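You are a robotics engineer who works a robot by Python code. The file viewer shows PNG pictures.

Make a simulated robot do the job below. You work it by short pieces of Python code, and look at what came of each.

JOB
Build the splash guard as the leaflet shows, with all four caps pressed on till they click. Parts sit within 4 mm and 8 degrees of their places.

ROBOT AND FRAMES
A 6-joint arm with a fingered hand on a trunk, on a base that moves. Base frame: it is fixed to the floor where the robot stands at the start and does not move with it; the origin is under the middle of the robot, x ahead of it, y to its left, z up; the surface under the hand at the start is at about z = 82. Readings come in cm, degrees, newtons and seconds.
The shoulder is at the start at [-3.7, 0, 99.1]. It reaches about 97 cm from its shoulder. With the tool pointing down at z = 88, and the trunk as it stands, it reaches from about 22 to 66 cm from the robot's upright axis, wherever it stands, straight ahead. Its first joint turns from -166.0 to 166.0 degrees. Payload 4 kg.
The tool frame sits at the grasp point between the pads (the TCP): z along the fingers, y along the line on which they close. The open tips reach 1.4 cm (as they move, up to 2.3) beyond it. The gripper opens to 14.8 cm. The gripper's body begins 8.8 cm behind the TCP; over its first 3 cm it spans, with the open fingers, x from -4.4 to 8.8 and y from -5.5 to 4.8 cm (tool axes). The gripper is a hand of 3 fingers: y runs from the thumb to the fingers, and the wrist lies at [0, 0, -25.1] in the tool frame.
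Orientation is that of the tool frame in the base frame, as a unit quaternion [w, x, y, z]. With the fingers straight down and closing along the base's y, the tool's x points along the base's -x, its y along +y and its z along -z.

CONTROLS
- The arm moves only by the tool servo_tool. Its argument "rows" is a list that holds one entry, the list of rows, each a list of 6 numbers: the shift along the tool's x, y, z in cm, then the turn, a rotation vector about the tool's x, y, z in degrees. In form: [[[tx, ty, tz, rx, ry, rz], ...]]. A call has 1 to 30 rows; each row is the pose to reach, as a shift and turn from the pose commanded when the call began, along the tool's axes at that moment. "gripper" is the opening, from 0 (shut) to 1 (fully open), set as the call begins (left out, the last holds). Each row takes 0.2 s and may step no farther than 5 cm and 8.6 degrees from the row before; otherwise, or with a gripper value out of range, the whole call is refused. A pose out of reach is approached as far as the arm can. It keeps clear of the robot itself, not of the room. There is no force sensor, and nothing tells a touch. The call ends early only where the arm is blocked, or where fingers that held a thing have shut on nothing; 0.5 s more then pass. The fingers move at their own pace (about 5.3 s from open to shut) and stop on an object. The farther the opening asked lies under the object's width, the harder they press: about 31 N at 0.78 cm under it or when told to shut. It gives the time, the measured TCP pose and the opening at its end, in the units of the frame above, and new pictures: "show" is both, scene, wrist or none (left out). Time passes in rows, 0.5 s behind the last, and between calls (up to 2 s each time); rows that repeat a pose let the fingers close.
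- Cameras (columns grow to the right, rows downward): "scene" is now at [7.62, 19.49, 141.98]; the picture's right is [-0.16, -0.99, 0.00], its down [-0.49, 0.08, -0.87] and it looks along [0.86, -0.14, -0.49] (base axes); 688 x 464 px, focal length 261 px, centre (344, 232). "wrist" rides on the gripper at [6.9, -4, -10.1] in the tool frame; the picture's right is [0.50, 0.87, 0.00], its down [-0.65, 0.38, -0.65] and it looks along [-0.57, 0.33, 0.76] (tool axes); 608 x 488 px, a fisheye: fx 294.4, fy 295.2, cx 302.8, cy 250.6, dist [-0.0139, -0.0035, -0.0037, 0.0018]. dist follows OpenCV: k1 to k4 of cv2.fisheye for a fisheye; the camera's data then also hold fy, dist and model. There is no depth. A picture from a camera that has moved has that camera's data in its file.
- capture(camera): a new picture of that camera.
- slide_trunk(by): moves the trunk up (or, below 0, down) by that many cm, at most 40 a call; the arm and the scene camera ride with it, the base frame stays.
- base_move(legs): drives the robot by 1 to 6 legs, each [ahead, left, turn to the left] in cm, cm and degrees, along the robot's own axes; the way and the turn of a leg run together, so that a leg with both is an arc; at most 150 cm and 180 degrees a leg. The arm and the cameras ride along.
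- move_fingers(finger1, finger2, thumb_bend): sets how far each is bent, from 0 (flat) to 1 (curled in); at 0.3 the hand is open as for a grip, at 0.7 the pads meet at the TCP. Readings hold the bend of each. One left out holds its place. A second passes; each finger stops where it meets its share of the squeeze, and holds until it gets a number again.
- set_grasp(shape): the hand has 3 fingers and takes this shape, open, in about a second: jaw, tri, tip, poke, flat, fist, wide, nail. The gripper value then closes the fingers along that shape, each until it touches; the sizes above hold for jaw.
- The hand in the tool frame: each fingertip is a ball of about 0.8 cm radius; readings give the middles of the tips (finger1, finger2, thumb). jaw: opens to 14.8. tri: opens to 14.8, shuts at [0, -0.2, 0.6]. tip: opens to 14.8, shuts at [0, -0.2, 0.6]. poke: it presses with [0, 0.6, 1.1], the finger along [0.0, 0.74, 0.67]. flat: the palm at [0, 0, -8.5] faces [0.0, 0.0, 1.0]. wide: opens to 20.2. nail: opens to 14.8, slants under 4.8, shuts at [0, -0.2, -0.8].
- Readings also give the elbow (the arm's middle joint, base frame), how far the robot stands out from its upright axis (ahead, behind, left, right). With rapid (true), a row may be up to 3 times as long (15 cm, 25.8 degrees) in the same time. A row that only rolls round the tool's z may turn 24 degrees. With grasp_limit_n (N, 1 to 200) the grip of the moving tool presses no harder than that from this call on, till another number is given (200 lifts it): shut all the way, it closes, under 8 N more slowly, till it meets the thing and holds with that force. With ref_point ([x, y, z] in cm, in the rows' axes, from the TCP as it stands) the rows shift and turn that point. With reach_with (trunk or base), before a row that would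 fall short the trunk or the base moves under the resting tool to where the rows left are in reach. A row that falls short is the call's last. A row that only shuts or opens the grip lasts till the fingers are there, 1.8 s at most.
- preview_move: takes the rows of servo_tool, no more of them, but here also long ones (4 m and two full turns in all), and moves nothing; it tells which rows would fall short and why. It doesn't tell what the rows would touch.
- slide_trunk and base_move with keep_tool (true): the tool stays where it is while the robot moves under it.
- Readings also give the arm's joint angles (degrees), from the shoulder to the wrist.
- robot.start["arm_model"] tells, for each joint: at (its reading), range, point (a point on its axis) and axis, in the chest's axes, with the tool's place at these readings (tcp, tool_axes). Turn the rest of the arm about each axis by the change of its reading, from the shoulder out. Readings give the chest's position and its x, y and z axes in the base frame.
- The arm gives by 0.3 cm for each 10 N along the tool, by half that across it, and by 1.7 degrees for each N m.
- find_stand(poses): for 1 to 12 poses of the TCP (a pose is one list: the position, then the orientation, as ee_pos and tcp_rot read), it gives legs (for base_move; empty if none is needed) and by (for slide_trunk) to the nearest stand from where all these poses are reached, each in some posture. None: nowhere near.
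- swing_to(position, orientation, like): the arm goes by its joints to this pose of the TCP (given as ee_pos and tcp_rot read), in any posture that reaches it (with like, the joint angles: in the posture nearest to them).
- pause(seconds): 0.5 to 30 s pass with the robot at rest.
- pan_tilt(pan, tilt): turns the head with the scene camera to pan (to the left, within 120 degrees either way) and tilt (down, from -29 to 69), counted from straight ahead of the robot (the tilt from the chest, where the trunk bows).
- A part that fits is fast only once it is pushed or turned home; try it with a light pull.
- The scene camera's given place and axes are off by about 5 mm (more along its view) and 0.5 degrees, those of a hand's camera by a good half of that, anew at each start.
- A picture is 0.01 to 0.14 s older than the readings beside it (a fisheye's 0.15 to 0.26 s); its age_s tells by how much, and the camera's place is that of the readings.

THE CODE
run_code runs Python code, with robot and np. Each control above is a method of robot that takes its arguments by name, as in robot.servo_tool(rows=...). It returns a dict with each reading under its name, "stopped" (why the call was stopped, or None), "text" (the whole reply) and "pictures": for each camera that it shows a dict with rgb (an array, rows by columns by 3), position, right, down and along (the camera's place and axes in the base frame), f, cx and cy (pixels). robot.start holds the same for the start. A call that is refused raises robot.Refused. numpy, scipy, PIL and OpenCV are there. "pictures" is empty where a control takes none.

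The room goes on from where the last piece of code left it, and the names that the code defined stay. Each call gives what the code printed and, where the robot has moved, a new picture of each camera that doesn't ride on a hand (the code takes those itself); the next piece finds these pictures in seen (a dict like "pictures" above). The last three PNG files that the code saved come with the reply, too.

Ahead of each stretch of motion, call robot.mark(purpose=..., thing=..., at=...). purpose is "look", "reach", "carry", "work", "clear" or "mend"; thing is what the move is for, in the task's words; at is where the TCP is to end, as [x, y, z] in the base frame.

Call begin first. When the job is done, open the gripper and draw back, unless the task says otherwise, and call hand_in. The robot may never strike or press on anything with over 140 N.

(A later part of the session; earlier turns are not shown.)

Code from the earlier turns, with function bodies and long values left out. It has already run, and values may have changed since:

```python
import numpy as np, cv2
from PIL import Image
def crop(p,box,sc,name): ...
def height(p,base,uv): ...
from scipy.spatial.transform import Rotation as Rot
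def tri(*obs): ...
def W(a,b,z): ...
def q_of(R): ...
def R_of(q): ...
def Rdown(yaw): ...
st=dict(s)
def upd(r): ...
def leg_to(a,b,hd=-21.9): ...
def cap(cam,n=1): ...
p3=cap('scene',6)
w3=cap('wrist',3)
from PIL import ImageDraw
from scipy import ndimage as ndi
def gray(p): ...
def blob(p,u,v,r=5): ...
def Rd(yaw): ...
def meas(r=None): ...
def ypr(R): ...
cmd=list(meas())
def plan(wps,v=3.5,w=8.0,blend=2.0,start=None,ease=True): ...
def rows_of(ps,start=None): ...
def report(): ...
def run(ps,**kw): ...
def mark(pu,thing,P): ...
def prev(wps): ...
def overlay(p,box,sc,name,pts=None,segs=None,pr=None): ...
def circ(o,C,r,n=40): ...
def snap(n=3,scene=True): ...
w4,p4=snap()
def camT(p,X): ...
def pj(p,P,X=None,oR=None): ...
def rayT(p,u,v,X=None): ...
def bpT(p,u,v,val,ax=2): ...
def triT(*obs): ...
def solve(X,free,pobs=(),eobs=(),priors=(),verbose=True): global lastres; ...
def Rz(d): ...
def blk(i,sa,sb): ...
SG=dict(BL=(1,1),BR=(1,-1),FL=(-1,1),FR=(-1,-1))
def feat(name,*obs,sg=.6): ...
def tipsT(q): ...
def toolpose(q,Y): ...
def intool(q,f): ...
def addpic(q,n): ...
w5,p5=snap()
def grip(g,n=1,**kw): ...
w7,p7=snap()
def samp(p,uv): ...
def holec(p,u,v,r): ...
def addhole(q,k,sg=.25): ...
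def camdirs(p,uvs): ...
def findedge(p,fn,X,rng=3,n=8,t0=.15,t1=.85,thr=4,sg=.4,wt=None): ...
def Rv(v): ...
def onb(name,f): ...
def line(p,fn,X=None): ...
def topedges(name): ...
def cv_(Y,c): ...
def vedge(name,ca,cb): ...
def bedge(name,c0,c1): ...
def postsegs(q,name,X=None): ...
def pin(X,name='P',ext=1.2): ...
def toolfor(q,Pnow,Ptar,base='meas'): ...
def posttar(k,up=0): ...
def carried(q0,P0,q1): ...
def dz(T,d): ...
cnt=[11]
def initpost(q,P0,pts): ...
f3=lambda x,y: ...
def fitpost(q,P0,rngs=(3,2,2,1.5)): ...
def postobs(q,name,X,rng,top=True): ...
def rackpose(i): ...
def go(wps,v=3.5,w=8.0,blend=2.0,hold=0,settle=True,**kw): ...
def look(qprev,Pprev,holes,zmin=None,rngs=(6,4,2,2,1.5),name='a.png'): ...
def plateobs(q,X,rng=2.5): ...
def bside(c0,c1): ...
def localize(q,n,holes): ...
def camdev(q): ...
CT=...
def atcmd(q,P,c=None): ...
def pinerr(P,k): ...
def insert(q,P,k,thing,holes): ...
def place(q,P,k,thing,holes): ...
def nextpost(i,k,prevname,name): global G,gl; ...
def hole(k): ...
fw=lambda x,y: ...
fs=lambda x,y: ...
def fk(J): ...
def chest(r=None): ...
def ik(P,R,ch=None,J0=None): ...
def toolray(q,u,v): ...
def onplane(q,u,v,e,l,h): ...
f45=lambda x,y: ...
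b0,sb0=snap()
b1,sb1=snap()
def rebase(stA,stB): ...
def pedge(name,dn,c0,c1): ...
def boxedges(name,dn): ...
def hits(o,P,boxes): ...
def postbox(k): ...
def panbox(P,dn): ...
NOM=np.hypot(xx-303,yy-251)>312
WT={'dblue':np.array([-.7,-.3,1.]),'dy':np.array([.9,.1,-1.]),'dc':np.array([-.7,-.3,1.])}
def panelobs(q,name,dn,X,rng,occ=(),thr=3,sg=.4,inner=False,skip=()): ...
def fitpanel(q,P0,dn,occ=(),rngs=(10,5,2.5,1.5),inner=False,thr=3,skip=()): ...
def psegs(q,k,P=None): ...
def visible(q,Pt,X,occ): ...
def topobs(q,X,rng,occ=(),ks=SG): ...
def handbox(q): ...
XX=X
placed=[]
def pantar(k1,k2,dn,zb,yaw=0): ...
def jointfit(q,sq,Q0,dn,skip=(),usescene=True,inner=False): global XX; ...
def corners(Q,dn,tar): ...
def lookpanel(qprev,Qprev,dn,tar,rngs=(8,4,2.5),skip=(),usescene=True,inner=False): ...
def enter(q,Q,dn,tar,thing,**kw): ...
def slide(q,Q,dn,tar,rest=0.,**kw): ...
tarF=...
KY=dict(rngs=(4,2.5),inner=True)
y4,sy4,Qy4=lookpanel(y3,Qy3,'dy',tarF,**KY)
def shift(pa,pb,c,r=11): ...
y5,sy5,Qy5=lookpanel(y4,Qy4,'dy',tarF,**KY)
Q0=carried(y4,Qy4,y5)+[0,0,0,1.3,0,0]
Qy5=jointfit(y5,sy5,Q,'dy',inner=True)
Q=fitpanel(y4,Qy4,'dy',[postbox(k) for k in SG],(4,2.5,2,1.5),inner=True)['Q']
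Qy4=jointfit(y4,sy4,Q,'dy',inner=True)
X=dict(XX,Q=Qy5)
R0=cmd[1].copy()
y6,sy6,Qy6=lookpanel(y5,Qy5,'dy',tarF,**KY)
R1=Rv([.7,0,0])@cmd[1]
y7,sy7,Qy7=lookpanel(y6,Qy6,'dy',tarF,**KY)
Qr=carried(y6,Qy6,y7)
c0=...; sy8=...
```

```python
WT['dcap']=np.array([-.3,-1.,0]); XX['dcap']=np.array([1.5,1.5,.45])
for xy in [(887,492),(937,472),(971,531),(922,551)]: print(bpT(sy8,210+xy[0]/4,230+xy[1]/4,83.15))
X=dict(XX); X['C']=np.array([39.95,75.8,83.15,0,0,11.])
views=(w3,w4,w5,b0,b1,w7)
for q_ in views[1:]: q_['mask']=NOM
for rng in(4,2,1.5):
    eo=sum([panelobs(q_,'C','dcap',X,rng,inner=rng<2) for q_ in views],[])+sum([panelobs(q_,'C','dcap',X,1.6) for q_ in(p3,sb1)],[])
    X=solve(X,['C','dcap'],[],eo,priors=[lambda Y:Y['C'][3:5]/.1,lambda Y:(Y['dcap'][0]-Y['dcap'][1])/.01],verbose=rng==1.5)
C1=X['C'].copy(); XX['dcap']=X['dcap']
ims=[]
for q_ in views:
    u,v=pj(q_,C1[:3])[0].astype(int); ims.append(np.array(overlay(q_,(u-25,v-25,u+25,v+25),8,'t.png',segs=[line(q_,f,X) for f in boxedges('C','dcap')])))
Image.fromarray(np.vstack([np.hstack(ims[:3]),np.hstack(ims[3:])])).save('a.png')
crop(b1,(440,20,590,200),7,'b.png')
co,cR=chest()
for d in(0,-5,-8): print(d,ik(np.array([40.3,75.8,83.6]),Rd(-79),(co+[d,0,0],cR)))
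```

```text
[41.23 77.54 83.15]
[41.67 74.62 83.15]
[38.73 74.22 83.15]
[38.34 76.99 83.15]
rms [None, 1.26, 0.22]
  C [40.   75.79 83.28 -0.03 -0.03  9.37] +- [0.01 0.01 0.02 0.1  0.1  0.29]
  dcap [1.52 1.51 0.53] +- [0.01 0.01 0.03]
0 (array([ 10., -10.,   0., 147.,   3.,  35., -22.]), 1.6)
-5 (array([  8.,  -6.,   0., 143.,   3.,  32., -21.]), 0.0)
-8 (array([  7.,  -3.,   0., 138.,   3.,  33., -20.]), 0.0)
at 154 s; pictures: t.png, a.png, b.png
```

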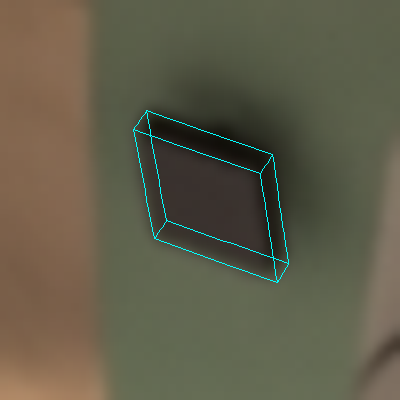

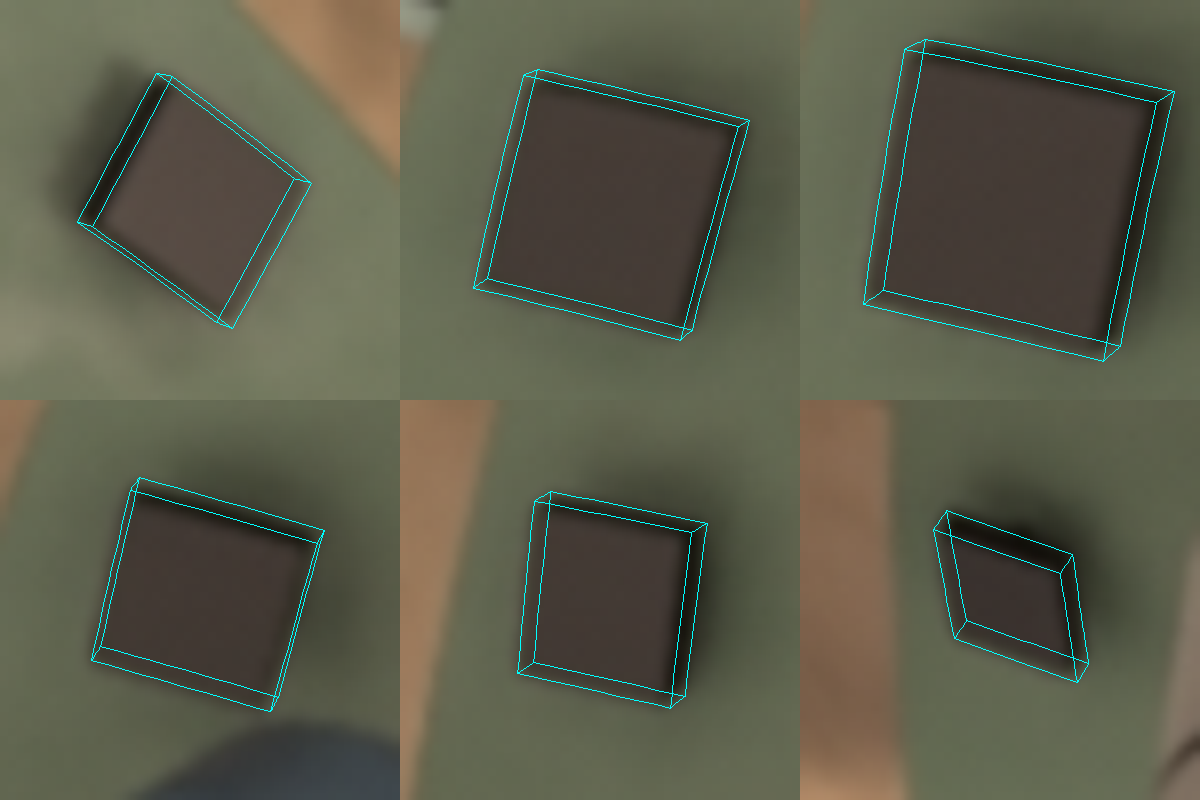

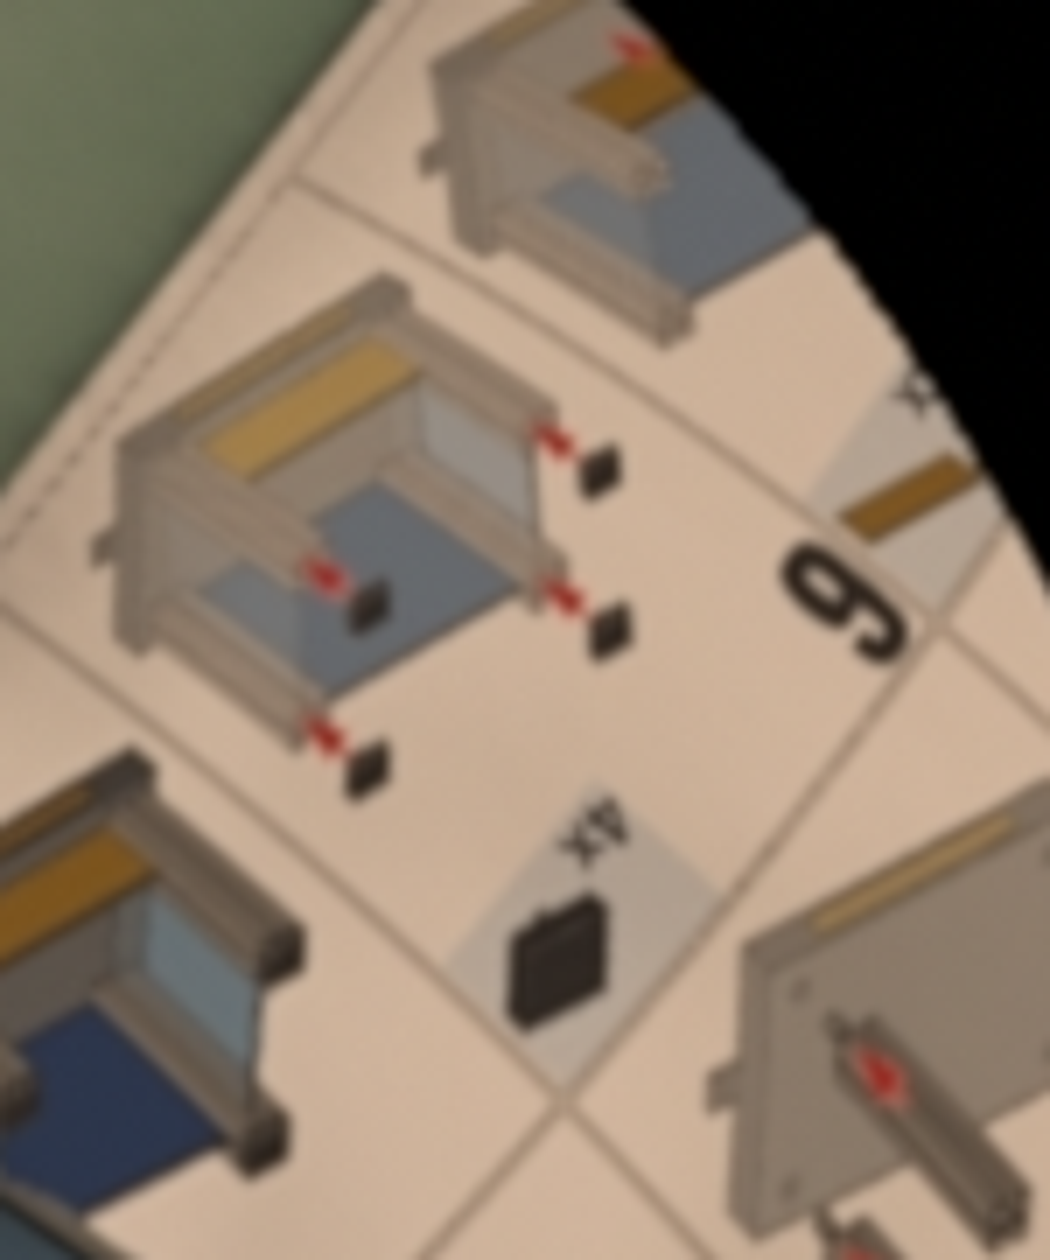

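```python
XX['dcap']=np.array([1.505,1.505,.5])
placed.append(panbox(pantar('FL','FR','dy',84.35),'dy'))
c0=cmd[0].copy(); mark("clear","yellow front panel",(47.4,75.8,97)); grip(.165)
go([((c0[0],c0[1],103.5),None),((46.5,81,103),-82),((47.4,75.8,97),-80.6)],v=3,blend=2,settle=False)
mark("reach","first cap",(40.4,75.85,83.65))
st0=dict(st); r=upd(robot.base_move(legs=[[-7,0,0]])); rebase(st0,st)
def capgrasp(C,z,d=.42): return (np.r_[C[:2],z]+Rz(C[5])@[d,0,0],Rd(C[5]-90))
go([capgrasp(C1,86.2)],gripper=.37,v=2.2,hold=1)
z1,sz1=snap(); z1['id']='z1'
HM2=Image.new('L',(608,488),0); d_=ImageDraw.Draw(HM2)
for poly in ([(195,976),(200,500),(210,440),(260,418),(300,422),(380,392),(390,372),(430,366),(460,348),(495,355),(512,385),(500,420),(455,450),(430,492),(330,530),(400,800),(400,976)],[(830,976),(860,780),(893,520),(820,460),(800,442),(740,430),(720,392),(740,355),(800,350),(860,348),(880,378),(950,422),(1000,435),(1020,520),(1020,976)],[(572,976),(578,560),(590,538),(630,535),(648,560),(660,976)],[(200,830),(1040,830),(1040,976),(200,976)]):
    d_.polygon([(x/2,y/2) for x,y in poly],fill=255)
HM2=ndi.binary_dilation(np.array(HM2)>0,iterations=4)|NOM
def fitcap(q,C0,sig,rngs=(8,4,2,1.5),occ=()):
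    X=dict(XX); X['C']=np.array(C0,float)
    for i,rng in enumerate(rngs):
        X=solve(X,['C'],eobs=panelobs(q,'C','dcap',X,rng,occ,inner=rng<2,thr=2.5),priors=[lambda Y:(Y['C']-C0)/np.array(sig)],verbose=i==len(rngs)-1)
    return X
z1['mask']=HM2; X=fitcap(z1,C1,[1,1,.1,.2,.2,5]); Cz=X['C'].copy(); print(atcmd(z1,Cz))
overlay(z1,(200,100,410,310),5,'a.png',pts=z1['_pts'],segs=[line(z1,f,X) for f in boxedges('C','dcap')])
```

```text
t 155.0 tcp [44.28 98.9  88.91] ypr [-89.42   2.13  -1.33] | err [ 0.01 -0.13 -0.09] [ 0.06 -0.13 -0.24] | w 2.59 tips [[1.72, 1.17, 0.56], [-1.72, 0.96, 0.54], [0.01, -2.12, 0.61]] J [-38.8, -3.0, 0.0, 129.2, -9.3, 47.5, 45.0] trunk [-14.0, 17.7] stop None
t 158.5 tcp [47.45 75.79 96.84] ypr [-80.6   -0.31   0.09] | err [ 0.05 -0.01 -0.16] [-0.   -0.31  0.09] | w 2.61 tips [[1.84, 1.03, 0.57], [-1.72, 0.96, 0.54], [0.01, -2.12, 0.61]] J [8.3, -18.6, 0.0, 128.6, 2.0, 58.5, -17.8] trunk [-14.0, 17.7] stop None
cmd [40.37 75.77 97.  ] [-80.59   0.    -0.  ] meas [40.3  75.73 97.07] [-80.6   -0.36  -0.07]
t 161.6 tcp [40.48 75.8  86.02] ypr [-80.6   -0.26  -0.01] | err [ 0.06 -0.06 -0.18] [ 0.03 -0.26 -0.01] | w 5.57 tips [[2.93, 1.8, 0.58], [-3.1, 1.82, 0.73], [0.08, -3.55, 0.6]] J [7.5, -7.4, 0.0, 138.2, 2.4, 37.6, -17.8] trunk [-14.0, 17.7] stop None
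rms [None, 1.08, 2.88]
  C [40.03 75.75 83.22  1.37  0.02  9.42] +- [0.01 0.01 0.03 0.39 0.19 0.21]
[39.87 75.87 83.41  1.48  0.3   9.5 ]
at 162 s; pictures: scene, a.png
```

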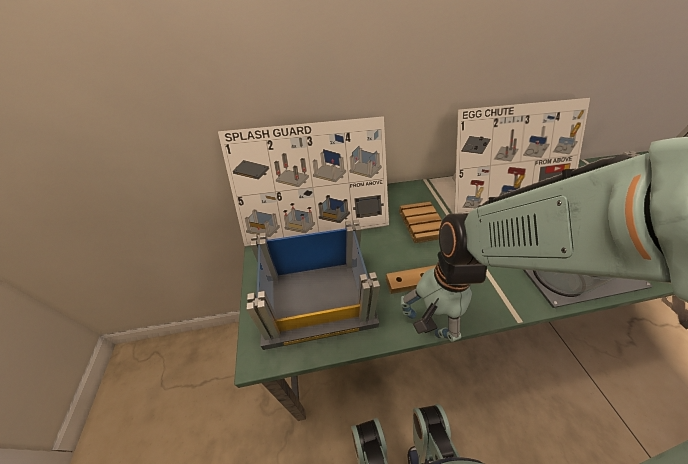

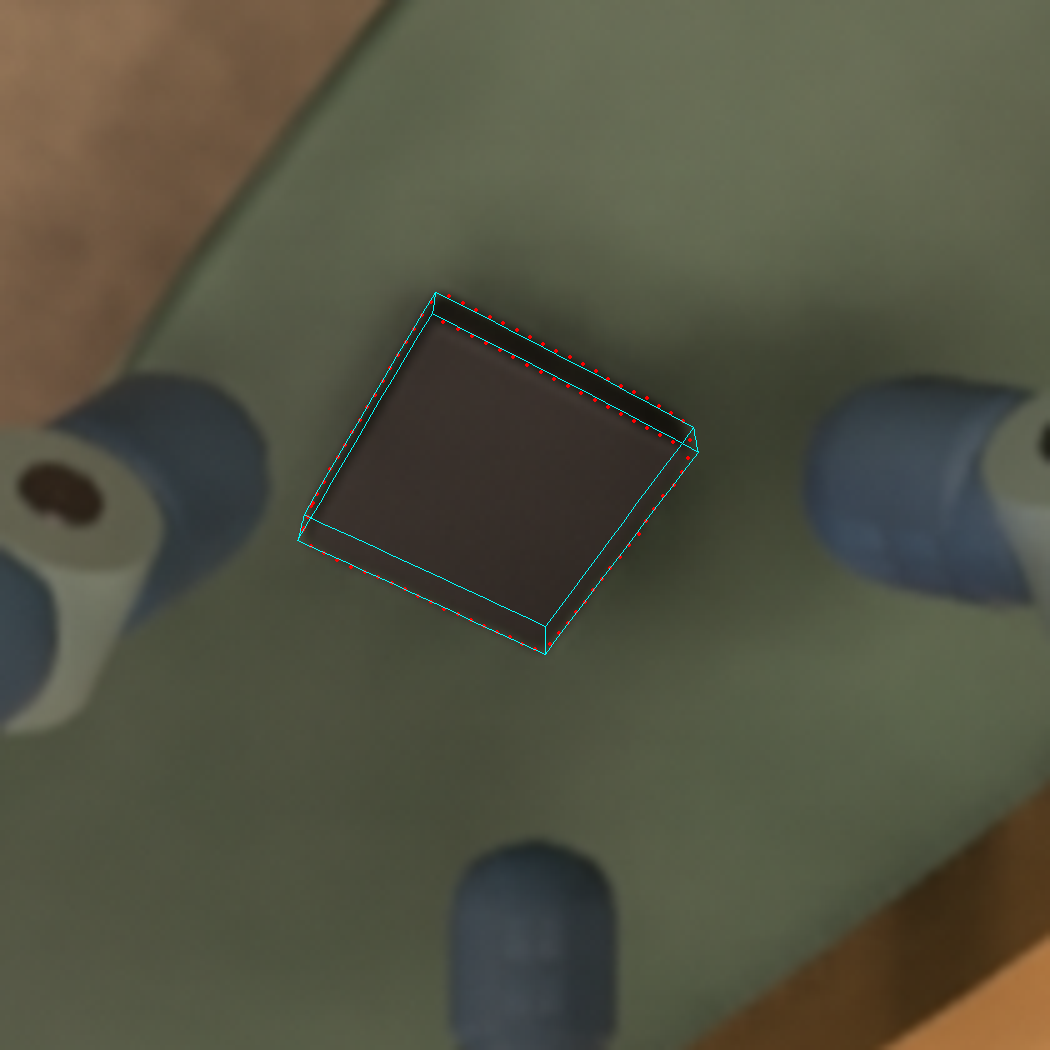

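```python
XX['dcap']=np.array([1.505,1.505,.58])
Ca=atcmd(z1,fitcap(z1,Cz*[1,1,1,0,0,1],[1,1,.1,.02,.02,5],(2,1.5))['C']); print(Ca)
go([capgrasp(Ca,Ca[2]+.27)],v=1.0)
z2=snap(scene=False); z2['mask']=HM2; Cz2=fitcap(z2,Cz*[1,1,1,0,0,1],[1,1,.1,.02,.02,5])['C']; print(atcmd(z2,Cz2)-cmd[0])
grip(0,grasp_limit_n=10)
z3=snap(scene=False)
mark("carry","first cap",(58.4,108.87,99.2))
go([(cmd[0]+[0,0,2.4],None)],v=.8)
z4=snap(scene=False)
Image.fromarray(np.hstack([np.array(Image.fromarray(q_['rgb']).crop((210,130,400,320)).resize((570,570),Image.BICUBIC)) for q_ in(z2,z3,z4)])).save('a.png')
```

```text
rms [None, 1.03, 0.57]
  C [40.08 75.68 83.08  0.01  0.    9.31] +- [0.01 0.01 0.02 0.02 0.02 0.19]
[39.92 75.8  83.27  0.11  0.27  9.39]
t 163.2 tcp [40.35 75.9  83.43] ypr [-80.6   -0.26  -0.01] | err [ 0.02  0.03 -0.11] [ 0.01 -0.26 -0.01] | w 5.58 tips [[2.93, 1.8, 0.58], [-3.1, 1.82, 0.73], [0.08, -3.55, 0.6]] J [7.1, -3.8, 0.0, 139.9, 2.5, 32.2, -17.6] trunk [-14.0, 17.7] stop None
rms [None, 1.45, 0.3]
  C [40.01 75.81 83.15  0.    0.01  9.34] +- [0.01 0.01 0.02 0.02 0.02 0.17]
Traceback (most recent call last):
  File "code74", line 5, in <module>
    z2=snap(scene=False); z2['mask']=HM2; Cz2=fitcap(z2,Cz*[1,1,1,0,0,1],[1,1,.1,.02,.02,5])['C']; print(atcmd(z2,Cz2)-cmd[0])
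                                                                                                         ~~~~~~~~~~~~~^~~~~~~
ValueError: operands could not be broadcast together with shapes (6,) (3,)
at 163 s; pictures: scene
```

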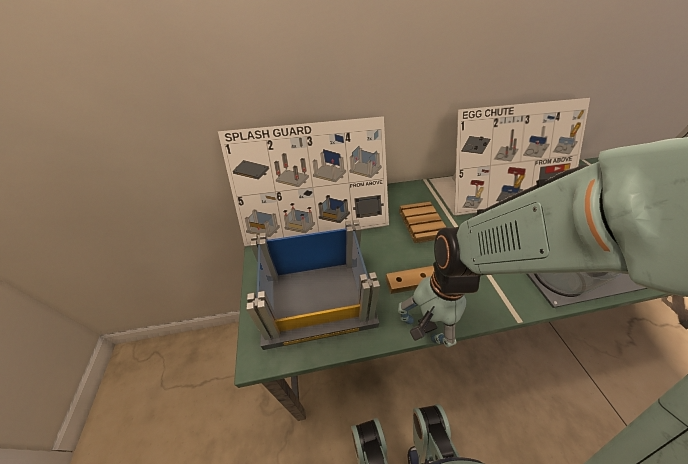

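```python
print(atcmd(z2,Cz2)[:3]-cmd[0])
grip(0,grasp_limit_n=10)
z3=snap(scene=False)
mark("carry","first cap",(58.4,108.87,99.2))
go([(cmd[0]+[0,0,2.4],None)],v=.8)
z4=snap(scene=False)
def strip(qs,name,box=(210,130,400,320),sc=3): Image.fromarray(np.hstack([np.array(Image.fromarray(q_['rgb']).crop(box).resize((int((box[2]-box[0])*sc),int((box[3]-box[1])*sc)),Image.BICUBIC)) for q_ in qs])).save(name)
strip((z2,z3,z4),'a.png')
```

```text
[-0.35 -0.1  -0.3 ]
t 164.8 tcp [40.36 75.89 83.42] ypr [-80.6   -0.26  -0.01] | err [ 0.02  0.02 -0.12] [ 0.01 -0.26 -0.01] | w 3.33 tips [[2.11, 1.17, 0.47], [-2.01, 1.13, 0.45], [-0.01, -2.34, 0.55]] J [7.1, -3.8, 0.0, 139.9, 2.6, 32.2, -17.7] trunk [-14.0, 17.7] stop None
t 166.1 tcp [40.24 75.71 85.9 ] ypr [-80.6   -0.36  -0.07] | err [-0.09 -0.16 -0.04] [ 0.01 -0.36 -0.07] | w 3.4 tips [[2.11, 1.17, 0.47], [-2.01, 1.13, 0.45], [-0.01, -2.34, 0.55]] J [7.5, -7.3, 0.0, 138.6, 2.4, 37.1, -17.8] trunk [-14.0, 17.7] stop None
at 166 s; pictures: scene, a.png
```

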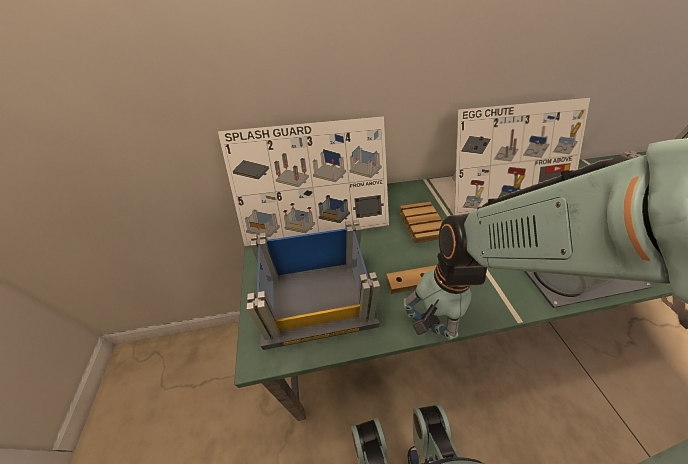

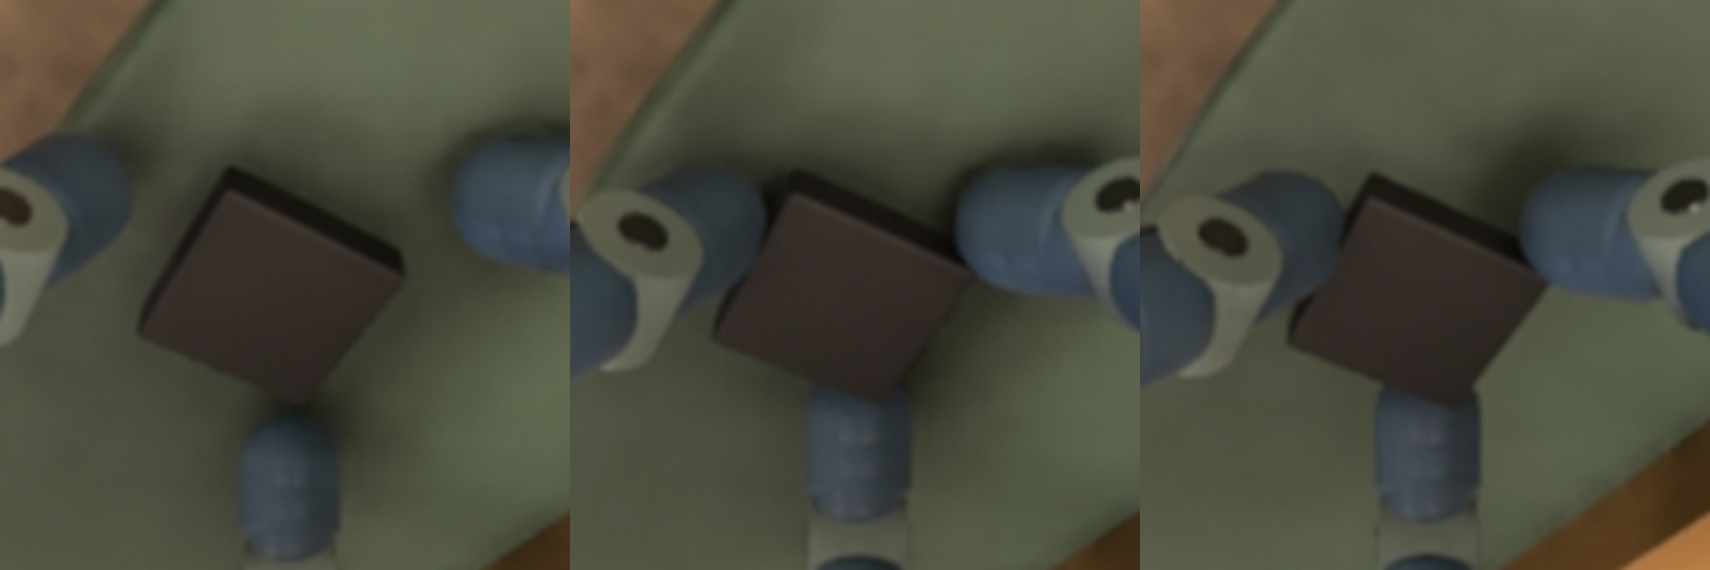

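```python
HM3=Image.new('L',(608,488),0); d_=ImageDraw.Draw(HM3)
for poly in ([(200,976),(225,790),(245,510),(260,440),(310,422),(360,432),(435,410),(450,392),(490,385),(510,373),(545,380),(560,410),(550,440),(520,465),(470,520),(380,560),(400,800),(400,976)],[(830,976),(850,540),(810,500),(745,462),(700,457),(672,425),(680,385),(720,370),(780,364),(820,372),(880,425),(940,435),(968,480),(1000,790),(1035,976)],[(572,976),(576,540),(585,512),(645,520),(652,540),(660,976)],[(200,830),(1040,830),(1040,976),(200,976)]):
    d_.polygon([(x/2,y/2) for x,y in poly],fill=255)
HM3=ndi.binary_dilation(np.array(HM3)>0,iterations=4)|NOM
z4['mask']=HM3; Cz4=fitcap(z4,carried(z2,Cz2,z4),[.3,.3,.15,2,2,3],(5,3,2,1.5))['C']; print(atcmd(z4,Cz4)[:3]-cmd[0])
def captar(k,gap): T=XX['T'+k]; return np.r_[T[:2],T[2]+XX['dcap'][2]+gap,0,0,T[5]]
T=toolfor(z4,atcmd(z4,Cz4),captar('BL',2.0),'cmd'); print(T[0],ypr(T[1]))
c0=cmd[0].copy(); go([((c0[0]+1,c0[1],103.5),-86),(T[0]+[-.5,-1,2.3],T[1]),T],v=3,blend=2.5,hold=1)
z5,sz5=snap(); z5['mask']=HM3; localize(z5,'z5',[])
X=fitcap(z5,carried(z4,Cz4,z5),[.2,.2,.1,2,2,3],(3,2,1.5)); Cz5=X['C'].copy()
overlay(z5,(200,100,410,310),5,'a.png',pts=z5['_pts'],segs=[line(z5,f,X) for f in boxedges('C','dcap')]+psegs(z5,'BL',XX['TBL'])); crop(sz5,(220,170,300,260),10,'b.png')
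```

```text
rms [None, 0.93, 0.8]
  C [40.17 75.76 85.85  1.68  2.22 11.16] +- [0.02 0.02 0.04 0.35 0.51 0.28]
[-0.29 -0.   -0.11]
[ 58.35 108.81 101.03] [-92.21  -2.26  -1.95]
t 171.1 tcp [ 58.32 108.76 101.15] ypr [-92.33  -2.58  -2.1 ] | err [-0.03 -0.05  0.12] [-0.12 -0.33 -0.15] | w 3.39 tips [[2.02, 1.32, 0.58], [-1.98, 1.18, 0.53], [-0.01, -2.34, 0.55]] J [-36.0, 20.1, 0.0, 72.6, -10.2, 77.3, 40.7] trunk [-14.0, 17.7] stop None
[] [25, 2, 2] n [-0.02  0.09  0.01  0.07  0.03 -0.17]
rms [None, 0.92, 0.68]
  C [ 58.15 108.79 101.13  -1.13  -3.37   0.27] +- [0.02 0.05 0.09 1.09 1.14 0.52]
at 171 s; pictures: scene, a.png, b.png
```

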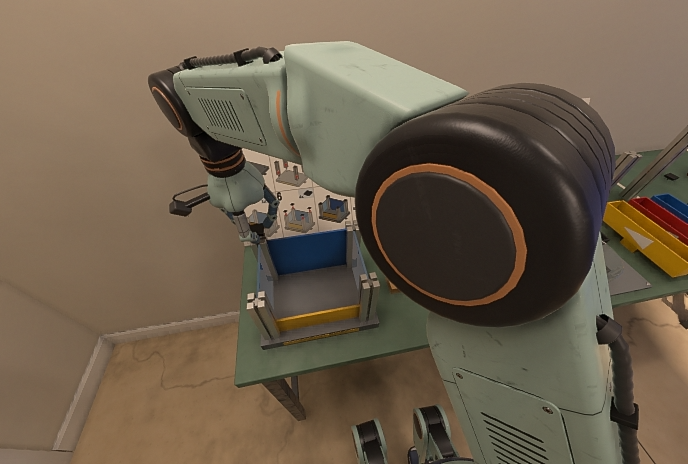

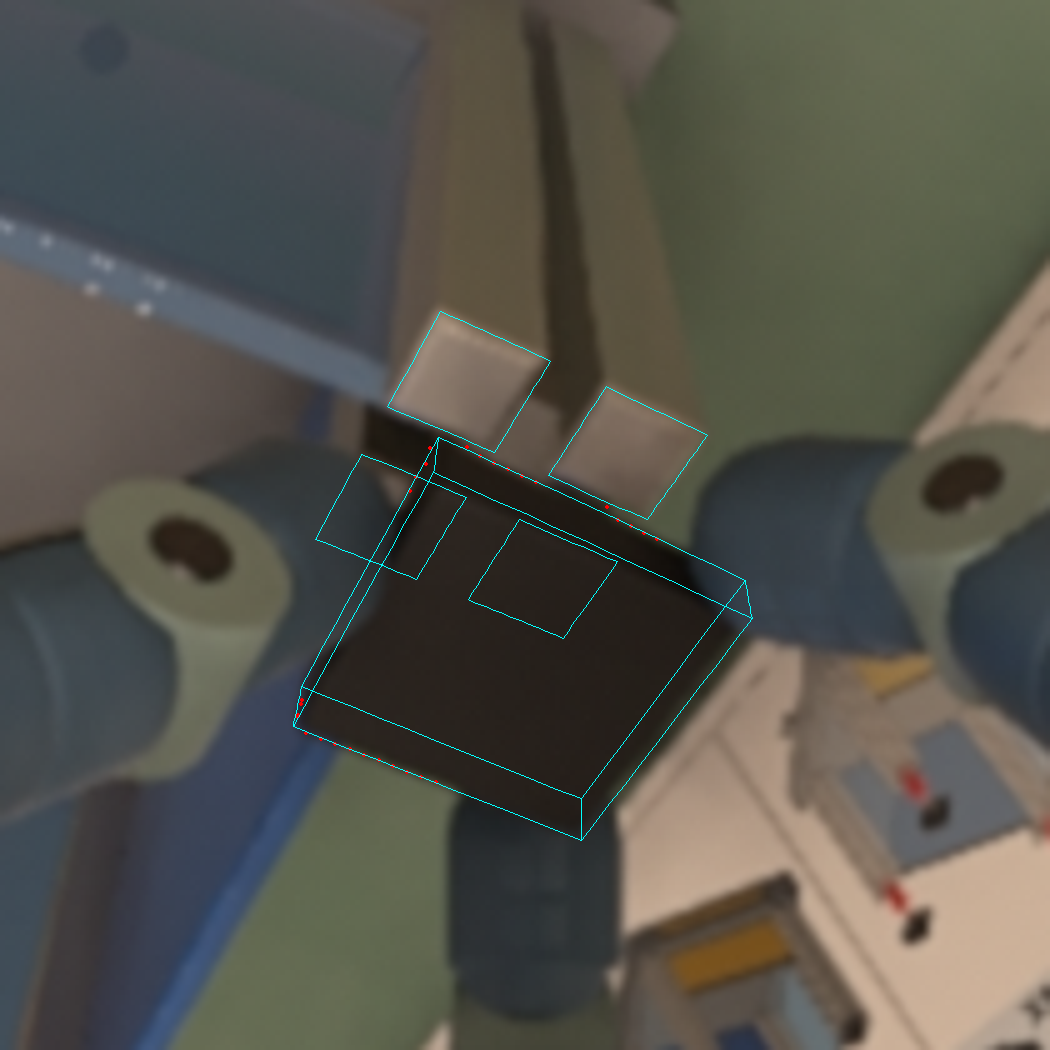

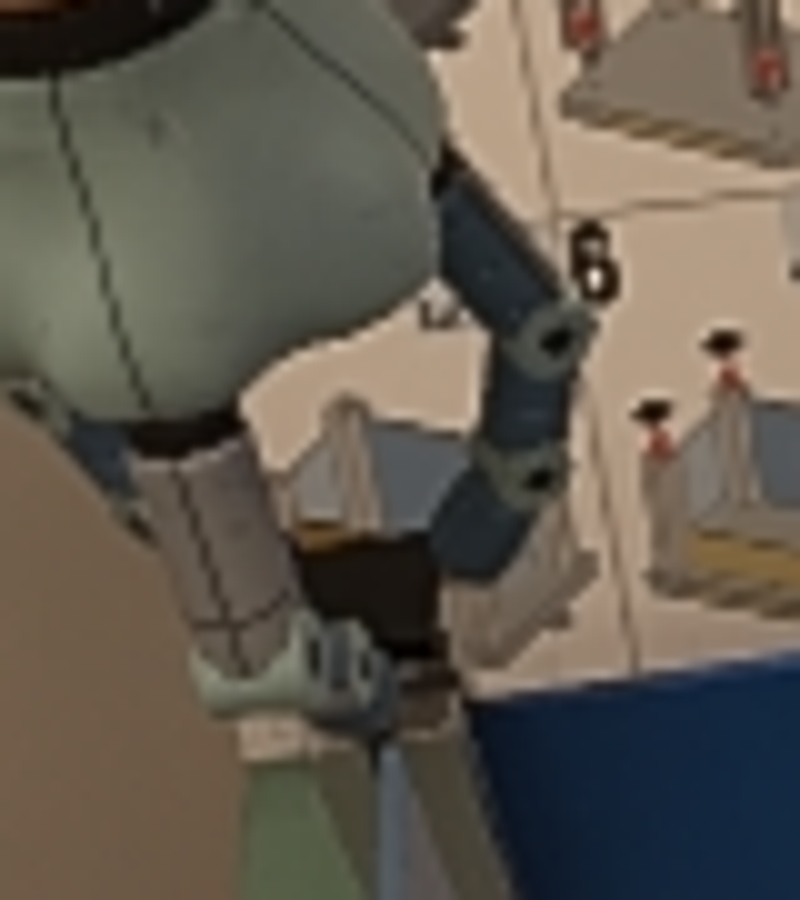

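```python
def logged(q):
    L=dict(q); f=q['rgb'].astype(float); L['_f']=np.log(f+20)*90-260; L['rgb']=np.clip(L['_f'],0,255).astype(np.uint8); return L
def fitcap(q,C0,sig,rngs=(8,4,2,1.5),occ=(),free=('C',)):
    X=dict(XX); X['C']=np.array(C0,float); L=logged(q)
    for i,rng in enumerate(rngs):
        X=solve(X,list(free),eobs=panelobs(L,'C','dcap',X,rng,occ,inner=rng<2,thr=3,sg=.7),priors=[lambda Y:(Y['C']-C0)/np.array(sig),lambda Y:(Y['dcap'][0]-Y['dcap'][1])/.005],verbose=i==len(rngs)-1)
    q['_cp']=L['_pts']; return X
def fitmounted(q,k,occ,P0=None):
    X=dict(XX); P0=XX['T'+k] if P0 is None else P0; X['P']=P0.copy(); q['_pts']=[]
    for rng in(3,2,1.5):
        E=[]; q['_pts']=[]
        for f in topedges('P'):
            A_,B_=f(X)
            if visible(q,A_,X,occ) and visible(q,B_,X,occ): E.append(findedge(q,f,X,rng,4,.25,.75,thr=4,sg=.7))
        for c,wt in(((-2,2),None),((-1,2),1),((1,2),-1),((2,2),None)):
            if wt or rng<=1.5:
                f=vedge('P',*c); A_,B_=f(X)
                for t in np.linspace(.15,.9,12)**2:
                    if visible(q,A_+t*(B_-A_),X,occ): E.append(findedge(q,f,X,rng,1,t,t,thr=3,sg=.5,wt=None if wt is None else wt*np.ones(3)/1.73))
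        X=solve(X,['P'],eobs=[e for e in E if e],priors=[lambda Y:(Y['P']-P0)/np.array([.2,.2,.08,.4,.4,1])],verbose=rng==1.5)
    return X['P']
def capbox(C): R=Rv(C[3:]); return (C[:3]-R[:,2]*.29,R,np.array([1.58,1.58,.35]))
# size of the cap as the log picture gives it, from the flat-lying cap
for q_,C_ in((z1,Cz),(z2,Cz2)): fitcap(q_,np.r_[C_[:2],83.17,0,0,9.4],[1,1,.01,.01,.01,5],(3,2,1.5),free=('C','dcap'))
Cz4=fitcap(z4,Cz4*[1,1,1,0,0,1],[.3,.3,.15,2,2,3],(3,2,1.5))['C']; print(atcmd(z4,Cz4)[:3]-z4['cmd'][0])
z5b=snap(8,False); z5b['id']='z5'; z5b['mask']=HM3
print('rigid',carried(z4,Cz4,z5b)); X=fitcap(z5b,carried(z4,Cz4,z5b),[.2,.2,.1,2,2,3],(2,1.5)); Cz5=X['C'].copy()
Pz5=fitmounted(z5b,'BL',[capbox(Cz5)])
overlay(logged(z5b),(230,130,380,280),7,'a.png',pts=z5b['_cp']+z5b['_pts'],segs=[line(z5b,f,X) for f in boxedges('C','dcap')]+psegs(z5b,'BL',Pz5))
X=dict(XX,C=Cz4); overlay(logged(z4),(230,150,380,280),7,'b.png',pts=z4['_cp'],segs=[line(z4,f,X) for f in boxedges('C','dcap')])
```

```text
rms [None, 0.41, 0.28]
  C [40.06 75.72 83.17  0.    0.    9.1 ] +- [0.01 0.01 0.01 0.01 0.01 0.28]
  dcap [1.48 1.48 0.64] +- [0.01 0.01 0.03]
rms [None, 0.41, 0.02]
  C [40.01 75.81 83.17 -0.    0.    9.26] +- [0.01 0.01 0.01 0.01 0.01 0.23]
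  dcap [1.49 1.49 0.68] +- [0.   0.   0.02]
rms [None, 0.43, 0.44]
  C [40.21 75.72 85.78  1.22  1.67 11.33] +- [0.02 0.03 0.05 0.54 0.8  0.42]
[-0.26 -0.04 -0.19]
rigid [ 58.13 108.73 101.02  -0.63  -0.86  -0.44]
rms [None, 0.59, 0.46]
  C [ 58.18 108.68 100.96  -1.84  -2.47  -0.51] +- [0.02 0.03 0.05 0.91 1.08 0.48]
rms [None, 0.8, 0.55]
  P [ 58.07 108.88  98.34  -0.18  -0.34   0.56] +- [0.02 0.03 0.06 0.32 0.26 0.46]
at 171 s; pictures: a.png, b.png
```

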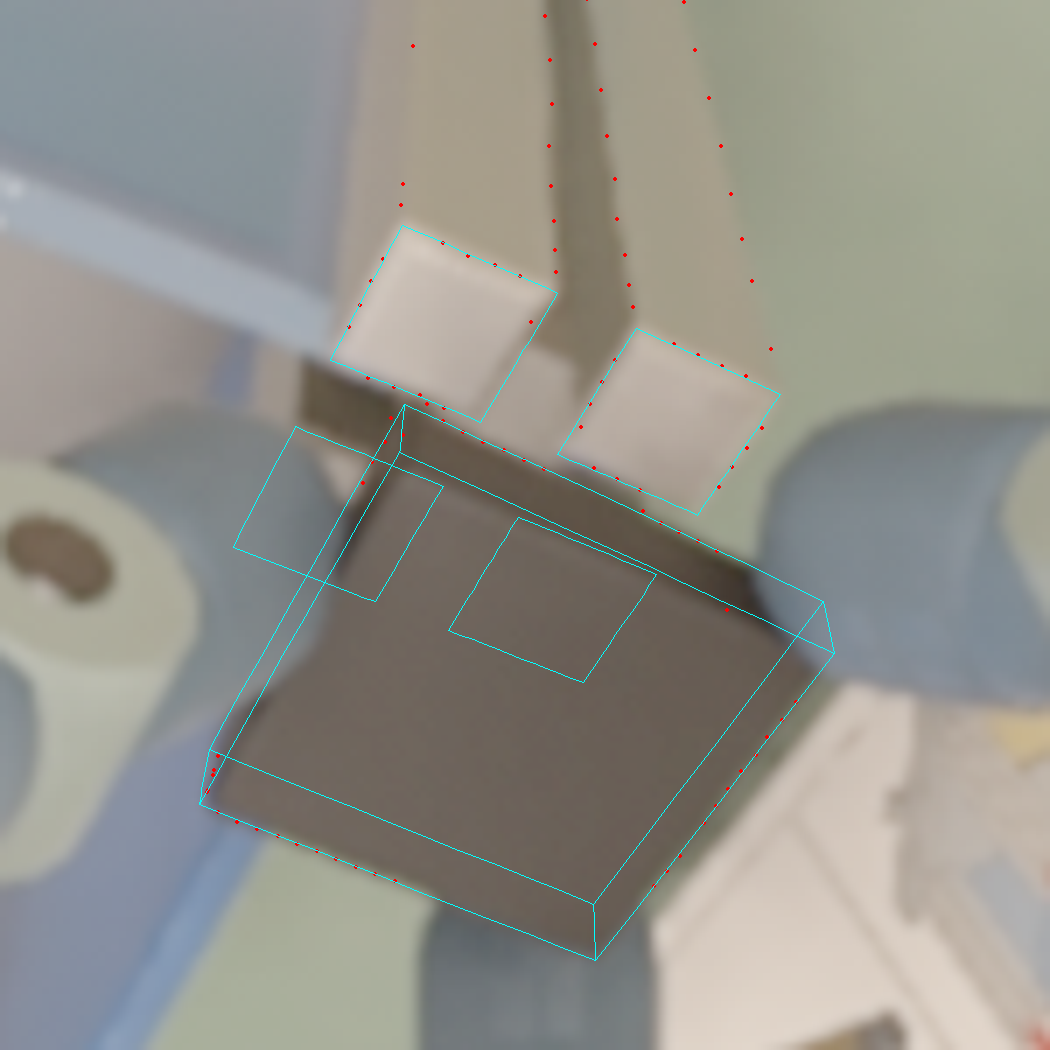

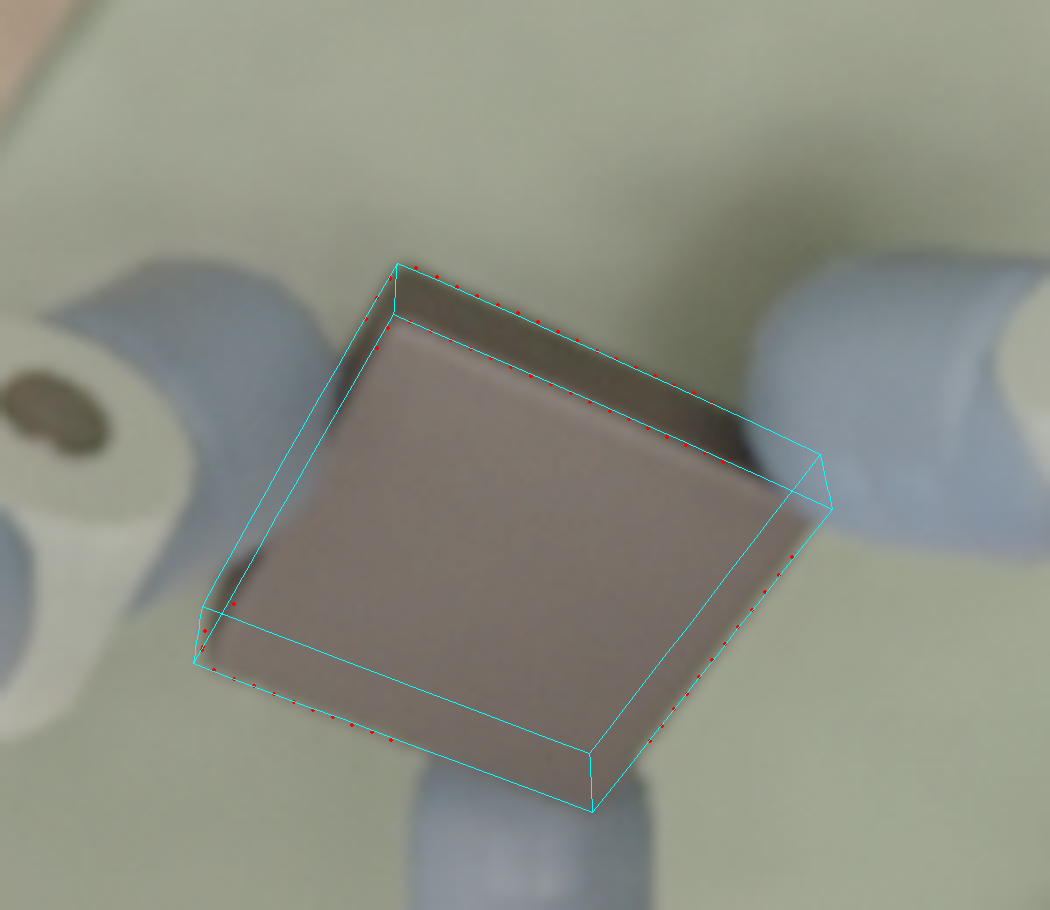

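```python
XX['dcap']=np.array([1.487,1.487,.64])
def captar(P,gap): return np.r_[P[:2],P[2]+.6+gap,0,0,P[5]]
def nominal(q):
    o,Rc=camT(q,XX); Rt=Rc@CT[1].T; Pt=o-Rt@CT[0]
    return np.r_[Pt+Rt@[0,-.28,.19],np.degrees(Rot.from_matrix(Rt@Rd(-90).T).as_rotvec())]
def heldcap(q,rngs=(5,3,2,1.5)): q['mask']=HM3; return fitcap(q,nominal(q),[.3,.3,.07,1,1,4],rngs)['C']
Cz4=heldcap(z4); print(carried(z4,Cz4,z5b)); Cz5=(heldcap(z5b)+carried(z4,Cz4,z5b))/2; print(Cz5)
def lookcap(k,qref,Cref,P0=None):
    cnt[0]+=1; q=snap(6,False); q['mask']=HM3; localize(q,'w%d'%cnt[0],[])
    Cr=carried(qref,Cref,q); print('rigid',Cr); C=fitcap(q,Cr,[.2,.2,.07,1,1,3],(3,2,1.5))['C']; P=fitmounted(q,k,[capbox(C)],P0); X=dict(XX,C=C)
    print('cap-post',C-captar(P,0),'rigid',Cr-captar(P,0))
    overlay(logged(q),(230,130,380,280),7,'a.png',pts=q['_cp']+q['_pts'],segs=[line(q,f,X) for f in boxedges('C','dcap')]+psegs(q,k,P)); return q,C,P
Pz5[5]=.3
go([toolfor(z5b,Cz5,captar(Pz5,1.0),'cmd')],v=1,hold=1)
z6,Cz6,Pz6=lookcap('BL',z5b,Cz5,Pz5)
```

```text
rms [None, 0.24, 0.3]
  C [40.21 75.7  85.77  0.16  0.26 11.67] +- [0.02 0.02 0.04 0.45 0.67 0.41]
[ 58.13 108.71 101.01  -1.83  -2.15  -0.1 ]
rms [None, 0.64, 2.1]
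  C [ 58.15 108.89 101.32   1.23  -3.41  -0.07] +- [0.02 0.03 0.05 0.55 0.68 0.43]
[ 58.14 108.8  101.16  -0.3   -2.78  -0.09]
t 172.1 tcp [ 58.27 108.79  99.92] ypr [-91.92   0.39  -1.55] | err [-0.   -0.11  0.13] [-0.19 -0.13  0.11] | w 3.46 tips [[2.12, 1.3, 0.53], [-2.0, 1.34, 0.54], [-0.01, -2.34, 0.55]] J [-34.9, 21.9, 0.0, 71.6, -7.8, 78.3, 38.8] trunk [-14.0, 17.7] stop None
[] [25, 2, 2] n [ 0.   -0.01  0.14 -0.02  0.   -0.04]
rigid [ 58.11 108.89  99.9    0.16   0.16   0.25]
rms [None, 0.45, 0.86]
  C [ 58.16 108.83  99.79   0.02   1.76   0.8 ] +- [0.02 0.03 0.04 0.48 0.73 0.4 ]
rms [None, 1.04, 0.55]
  P [ 58.12 108.79  98.4   -0.22  -0.63   0.98] +- [0.03 0.04 0.08 0.33 0.24 0.71]
cap-post [ 0.04  0.04  0.79  0.02  1.76 -0.18] rigid [-0.01  0.1   0.9   0.16  0.16 -0.73]
at 172 s; pictures: scene, a.png
```

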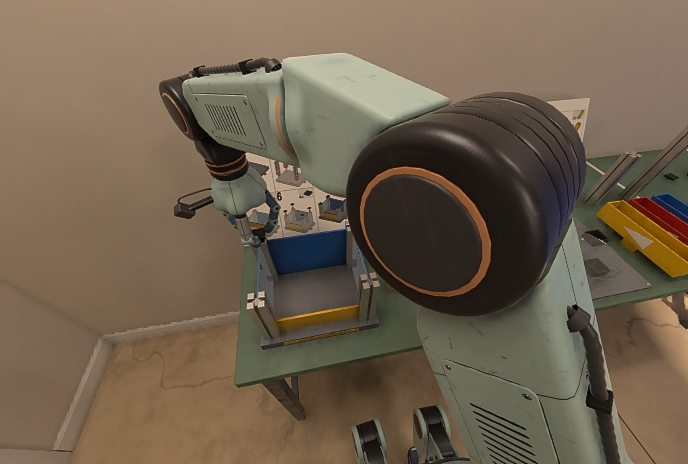

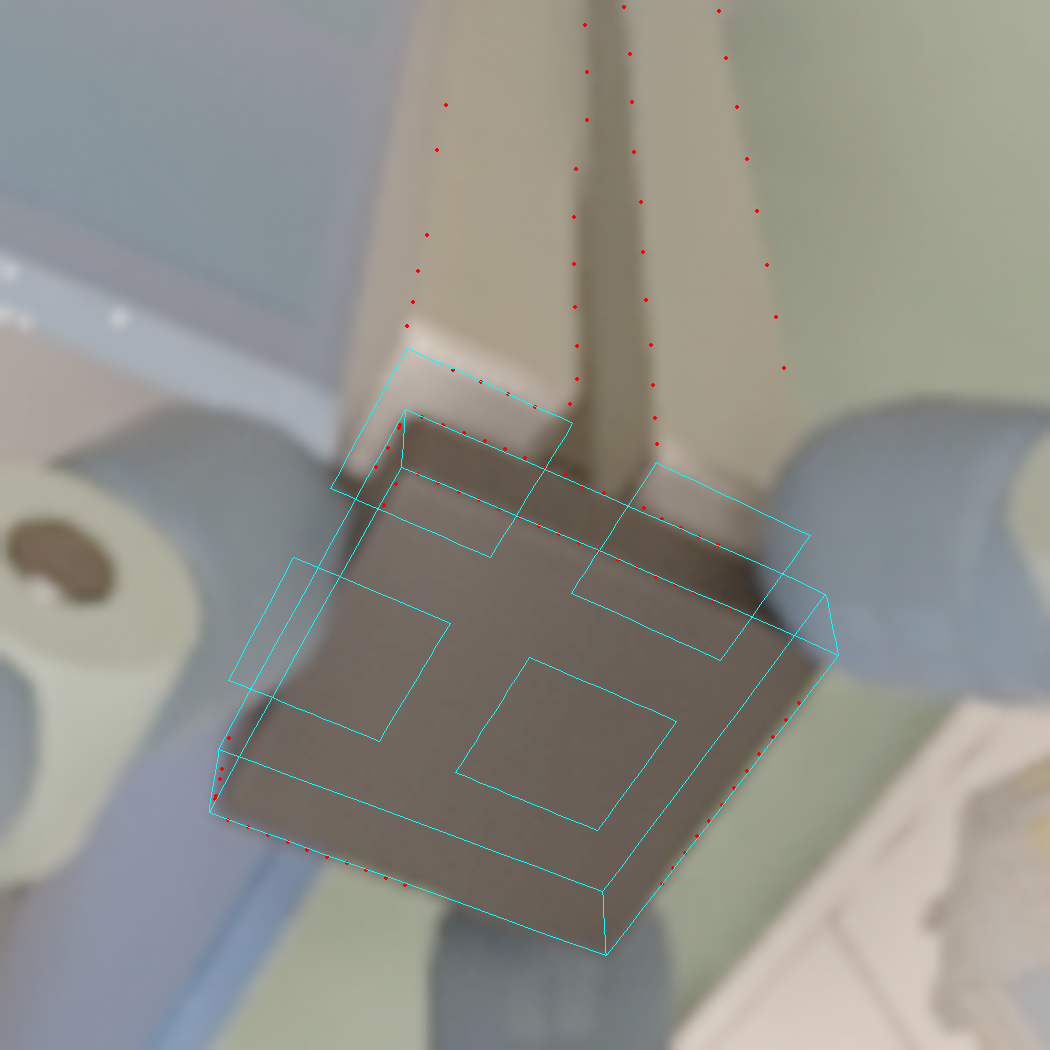

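```python
def fitmounted(q,k,occ,P0=None,full=False):
    X=dict(XX); P0=XX['T'+k] if P0 is None else P0; X['P']=P0.copy(); q['_pts']=[]
    for rng in(4,2.5,1.5):
        E=[]; q['_pts']=[]
        if full:
            for f in topedges('P'):
                A_,B_=f(X)
                if visible(q,A_,X,occ) and visible(q,B_,X,occ): E.append(findedge(q,f,X,min(rng,2),4,.25,.75,thr=4,sg=.7))
        for a0,a1 in((-1.5,-.31),(.31,1.5)):
            f=onb('P',lambda Y,a0=a0,a1=a1:[[a0,1.5,-.06],[a1,1.5,-.06]]); A_,B_=f(X)
            for t in(.2,.35,.5,.65,.8):
                if visible(q,A_+t*(B_-A_),X,occ): E.append(findedge(q,f,X,rng,1,t,t,thr=2.5,sg=.5,wt=-np.array([.4,.4,.8])))
        for c,wt in(((-2,2),None),((-1,2),1),((1,2),-1),((2,2),None)):
            if wt or rng<=1.5:
                f=vedge('P',*c); A_,B_=f(X)
                for t in np.linspace(.15,.9,12)**2:
                    if visible(q,A_+t*(B_-A_),X,occ): E.append(findedge(q,f,X,rng,1,t,t,thr=3,sg=.5,wt=None if wt is None else wt*np.ones(3)/1.73))
        X=solve(X,['P'],eobs=[e for e in E if e],priors=[lambda Y:(Y['P']-P0)/np.array([.2,.2,.04,.4,.4,.7])],verbose=rng==1.5)
    return X['P']
P0=XX['TBL']+[0,0,0,0,0,.6]
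Pz5=fitmounted(z5b,'BL',[capbox(carried(z4,Cz4,z5b))],P0); print(carried(z4,Cz4,z5b)-captar(Pz5,0), z6['cmd'][0]-z5b['cmd'][0])
Cz6=carried(z4,Cz4,z6); Pz6=fitmounted(z6,'BL',[capbox(Cz6)],P0); print(Cz6-captar(Pz6,0),camdev(z6),camdev(z5b))
X=dict(XX,C=Cz6); overlay(logged(z6),(230,130,380,280),7,'a.png',pts=z6['_pts'],segs=[line(z6,f,X) for f in boxedges('C','dcap')]+psegs(z6,'BL',Pz6))
```

```text
rms [None, 0.86, 0.42]
  P [ 58.09 108.85  98.33  -0.04  -0.29   0.75] +- [0.02 0.02 0.04 0.31 0.25 0.4 ]
[ 0.04 -0.13  2.08 -1.83 -2.15 -0.85] [-0.09  0.09 -1.24]
rms [None, 0.97, 0.23]
  P [ 58.06 108.87  98.33   0.04  -0.12  -0.06] +- [0.02 0.02 0.04 0.3  0.2  0.47]
[ 0.03 -0.07  0.82 -1.37  0.79  0.34] [ 0.08 -0.08  0.15  0.04 -0.21 -0.3 ] [ 0.03 -0.09  0.19 -0.12 -0.37 -0.26]
at 172 s; pictures: a.png
```

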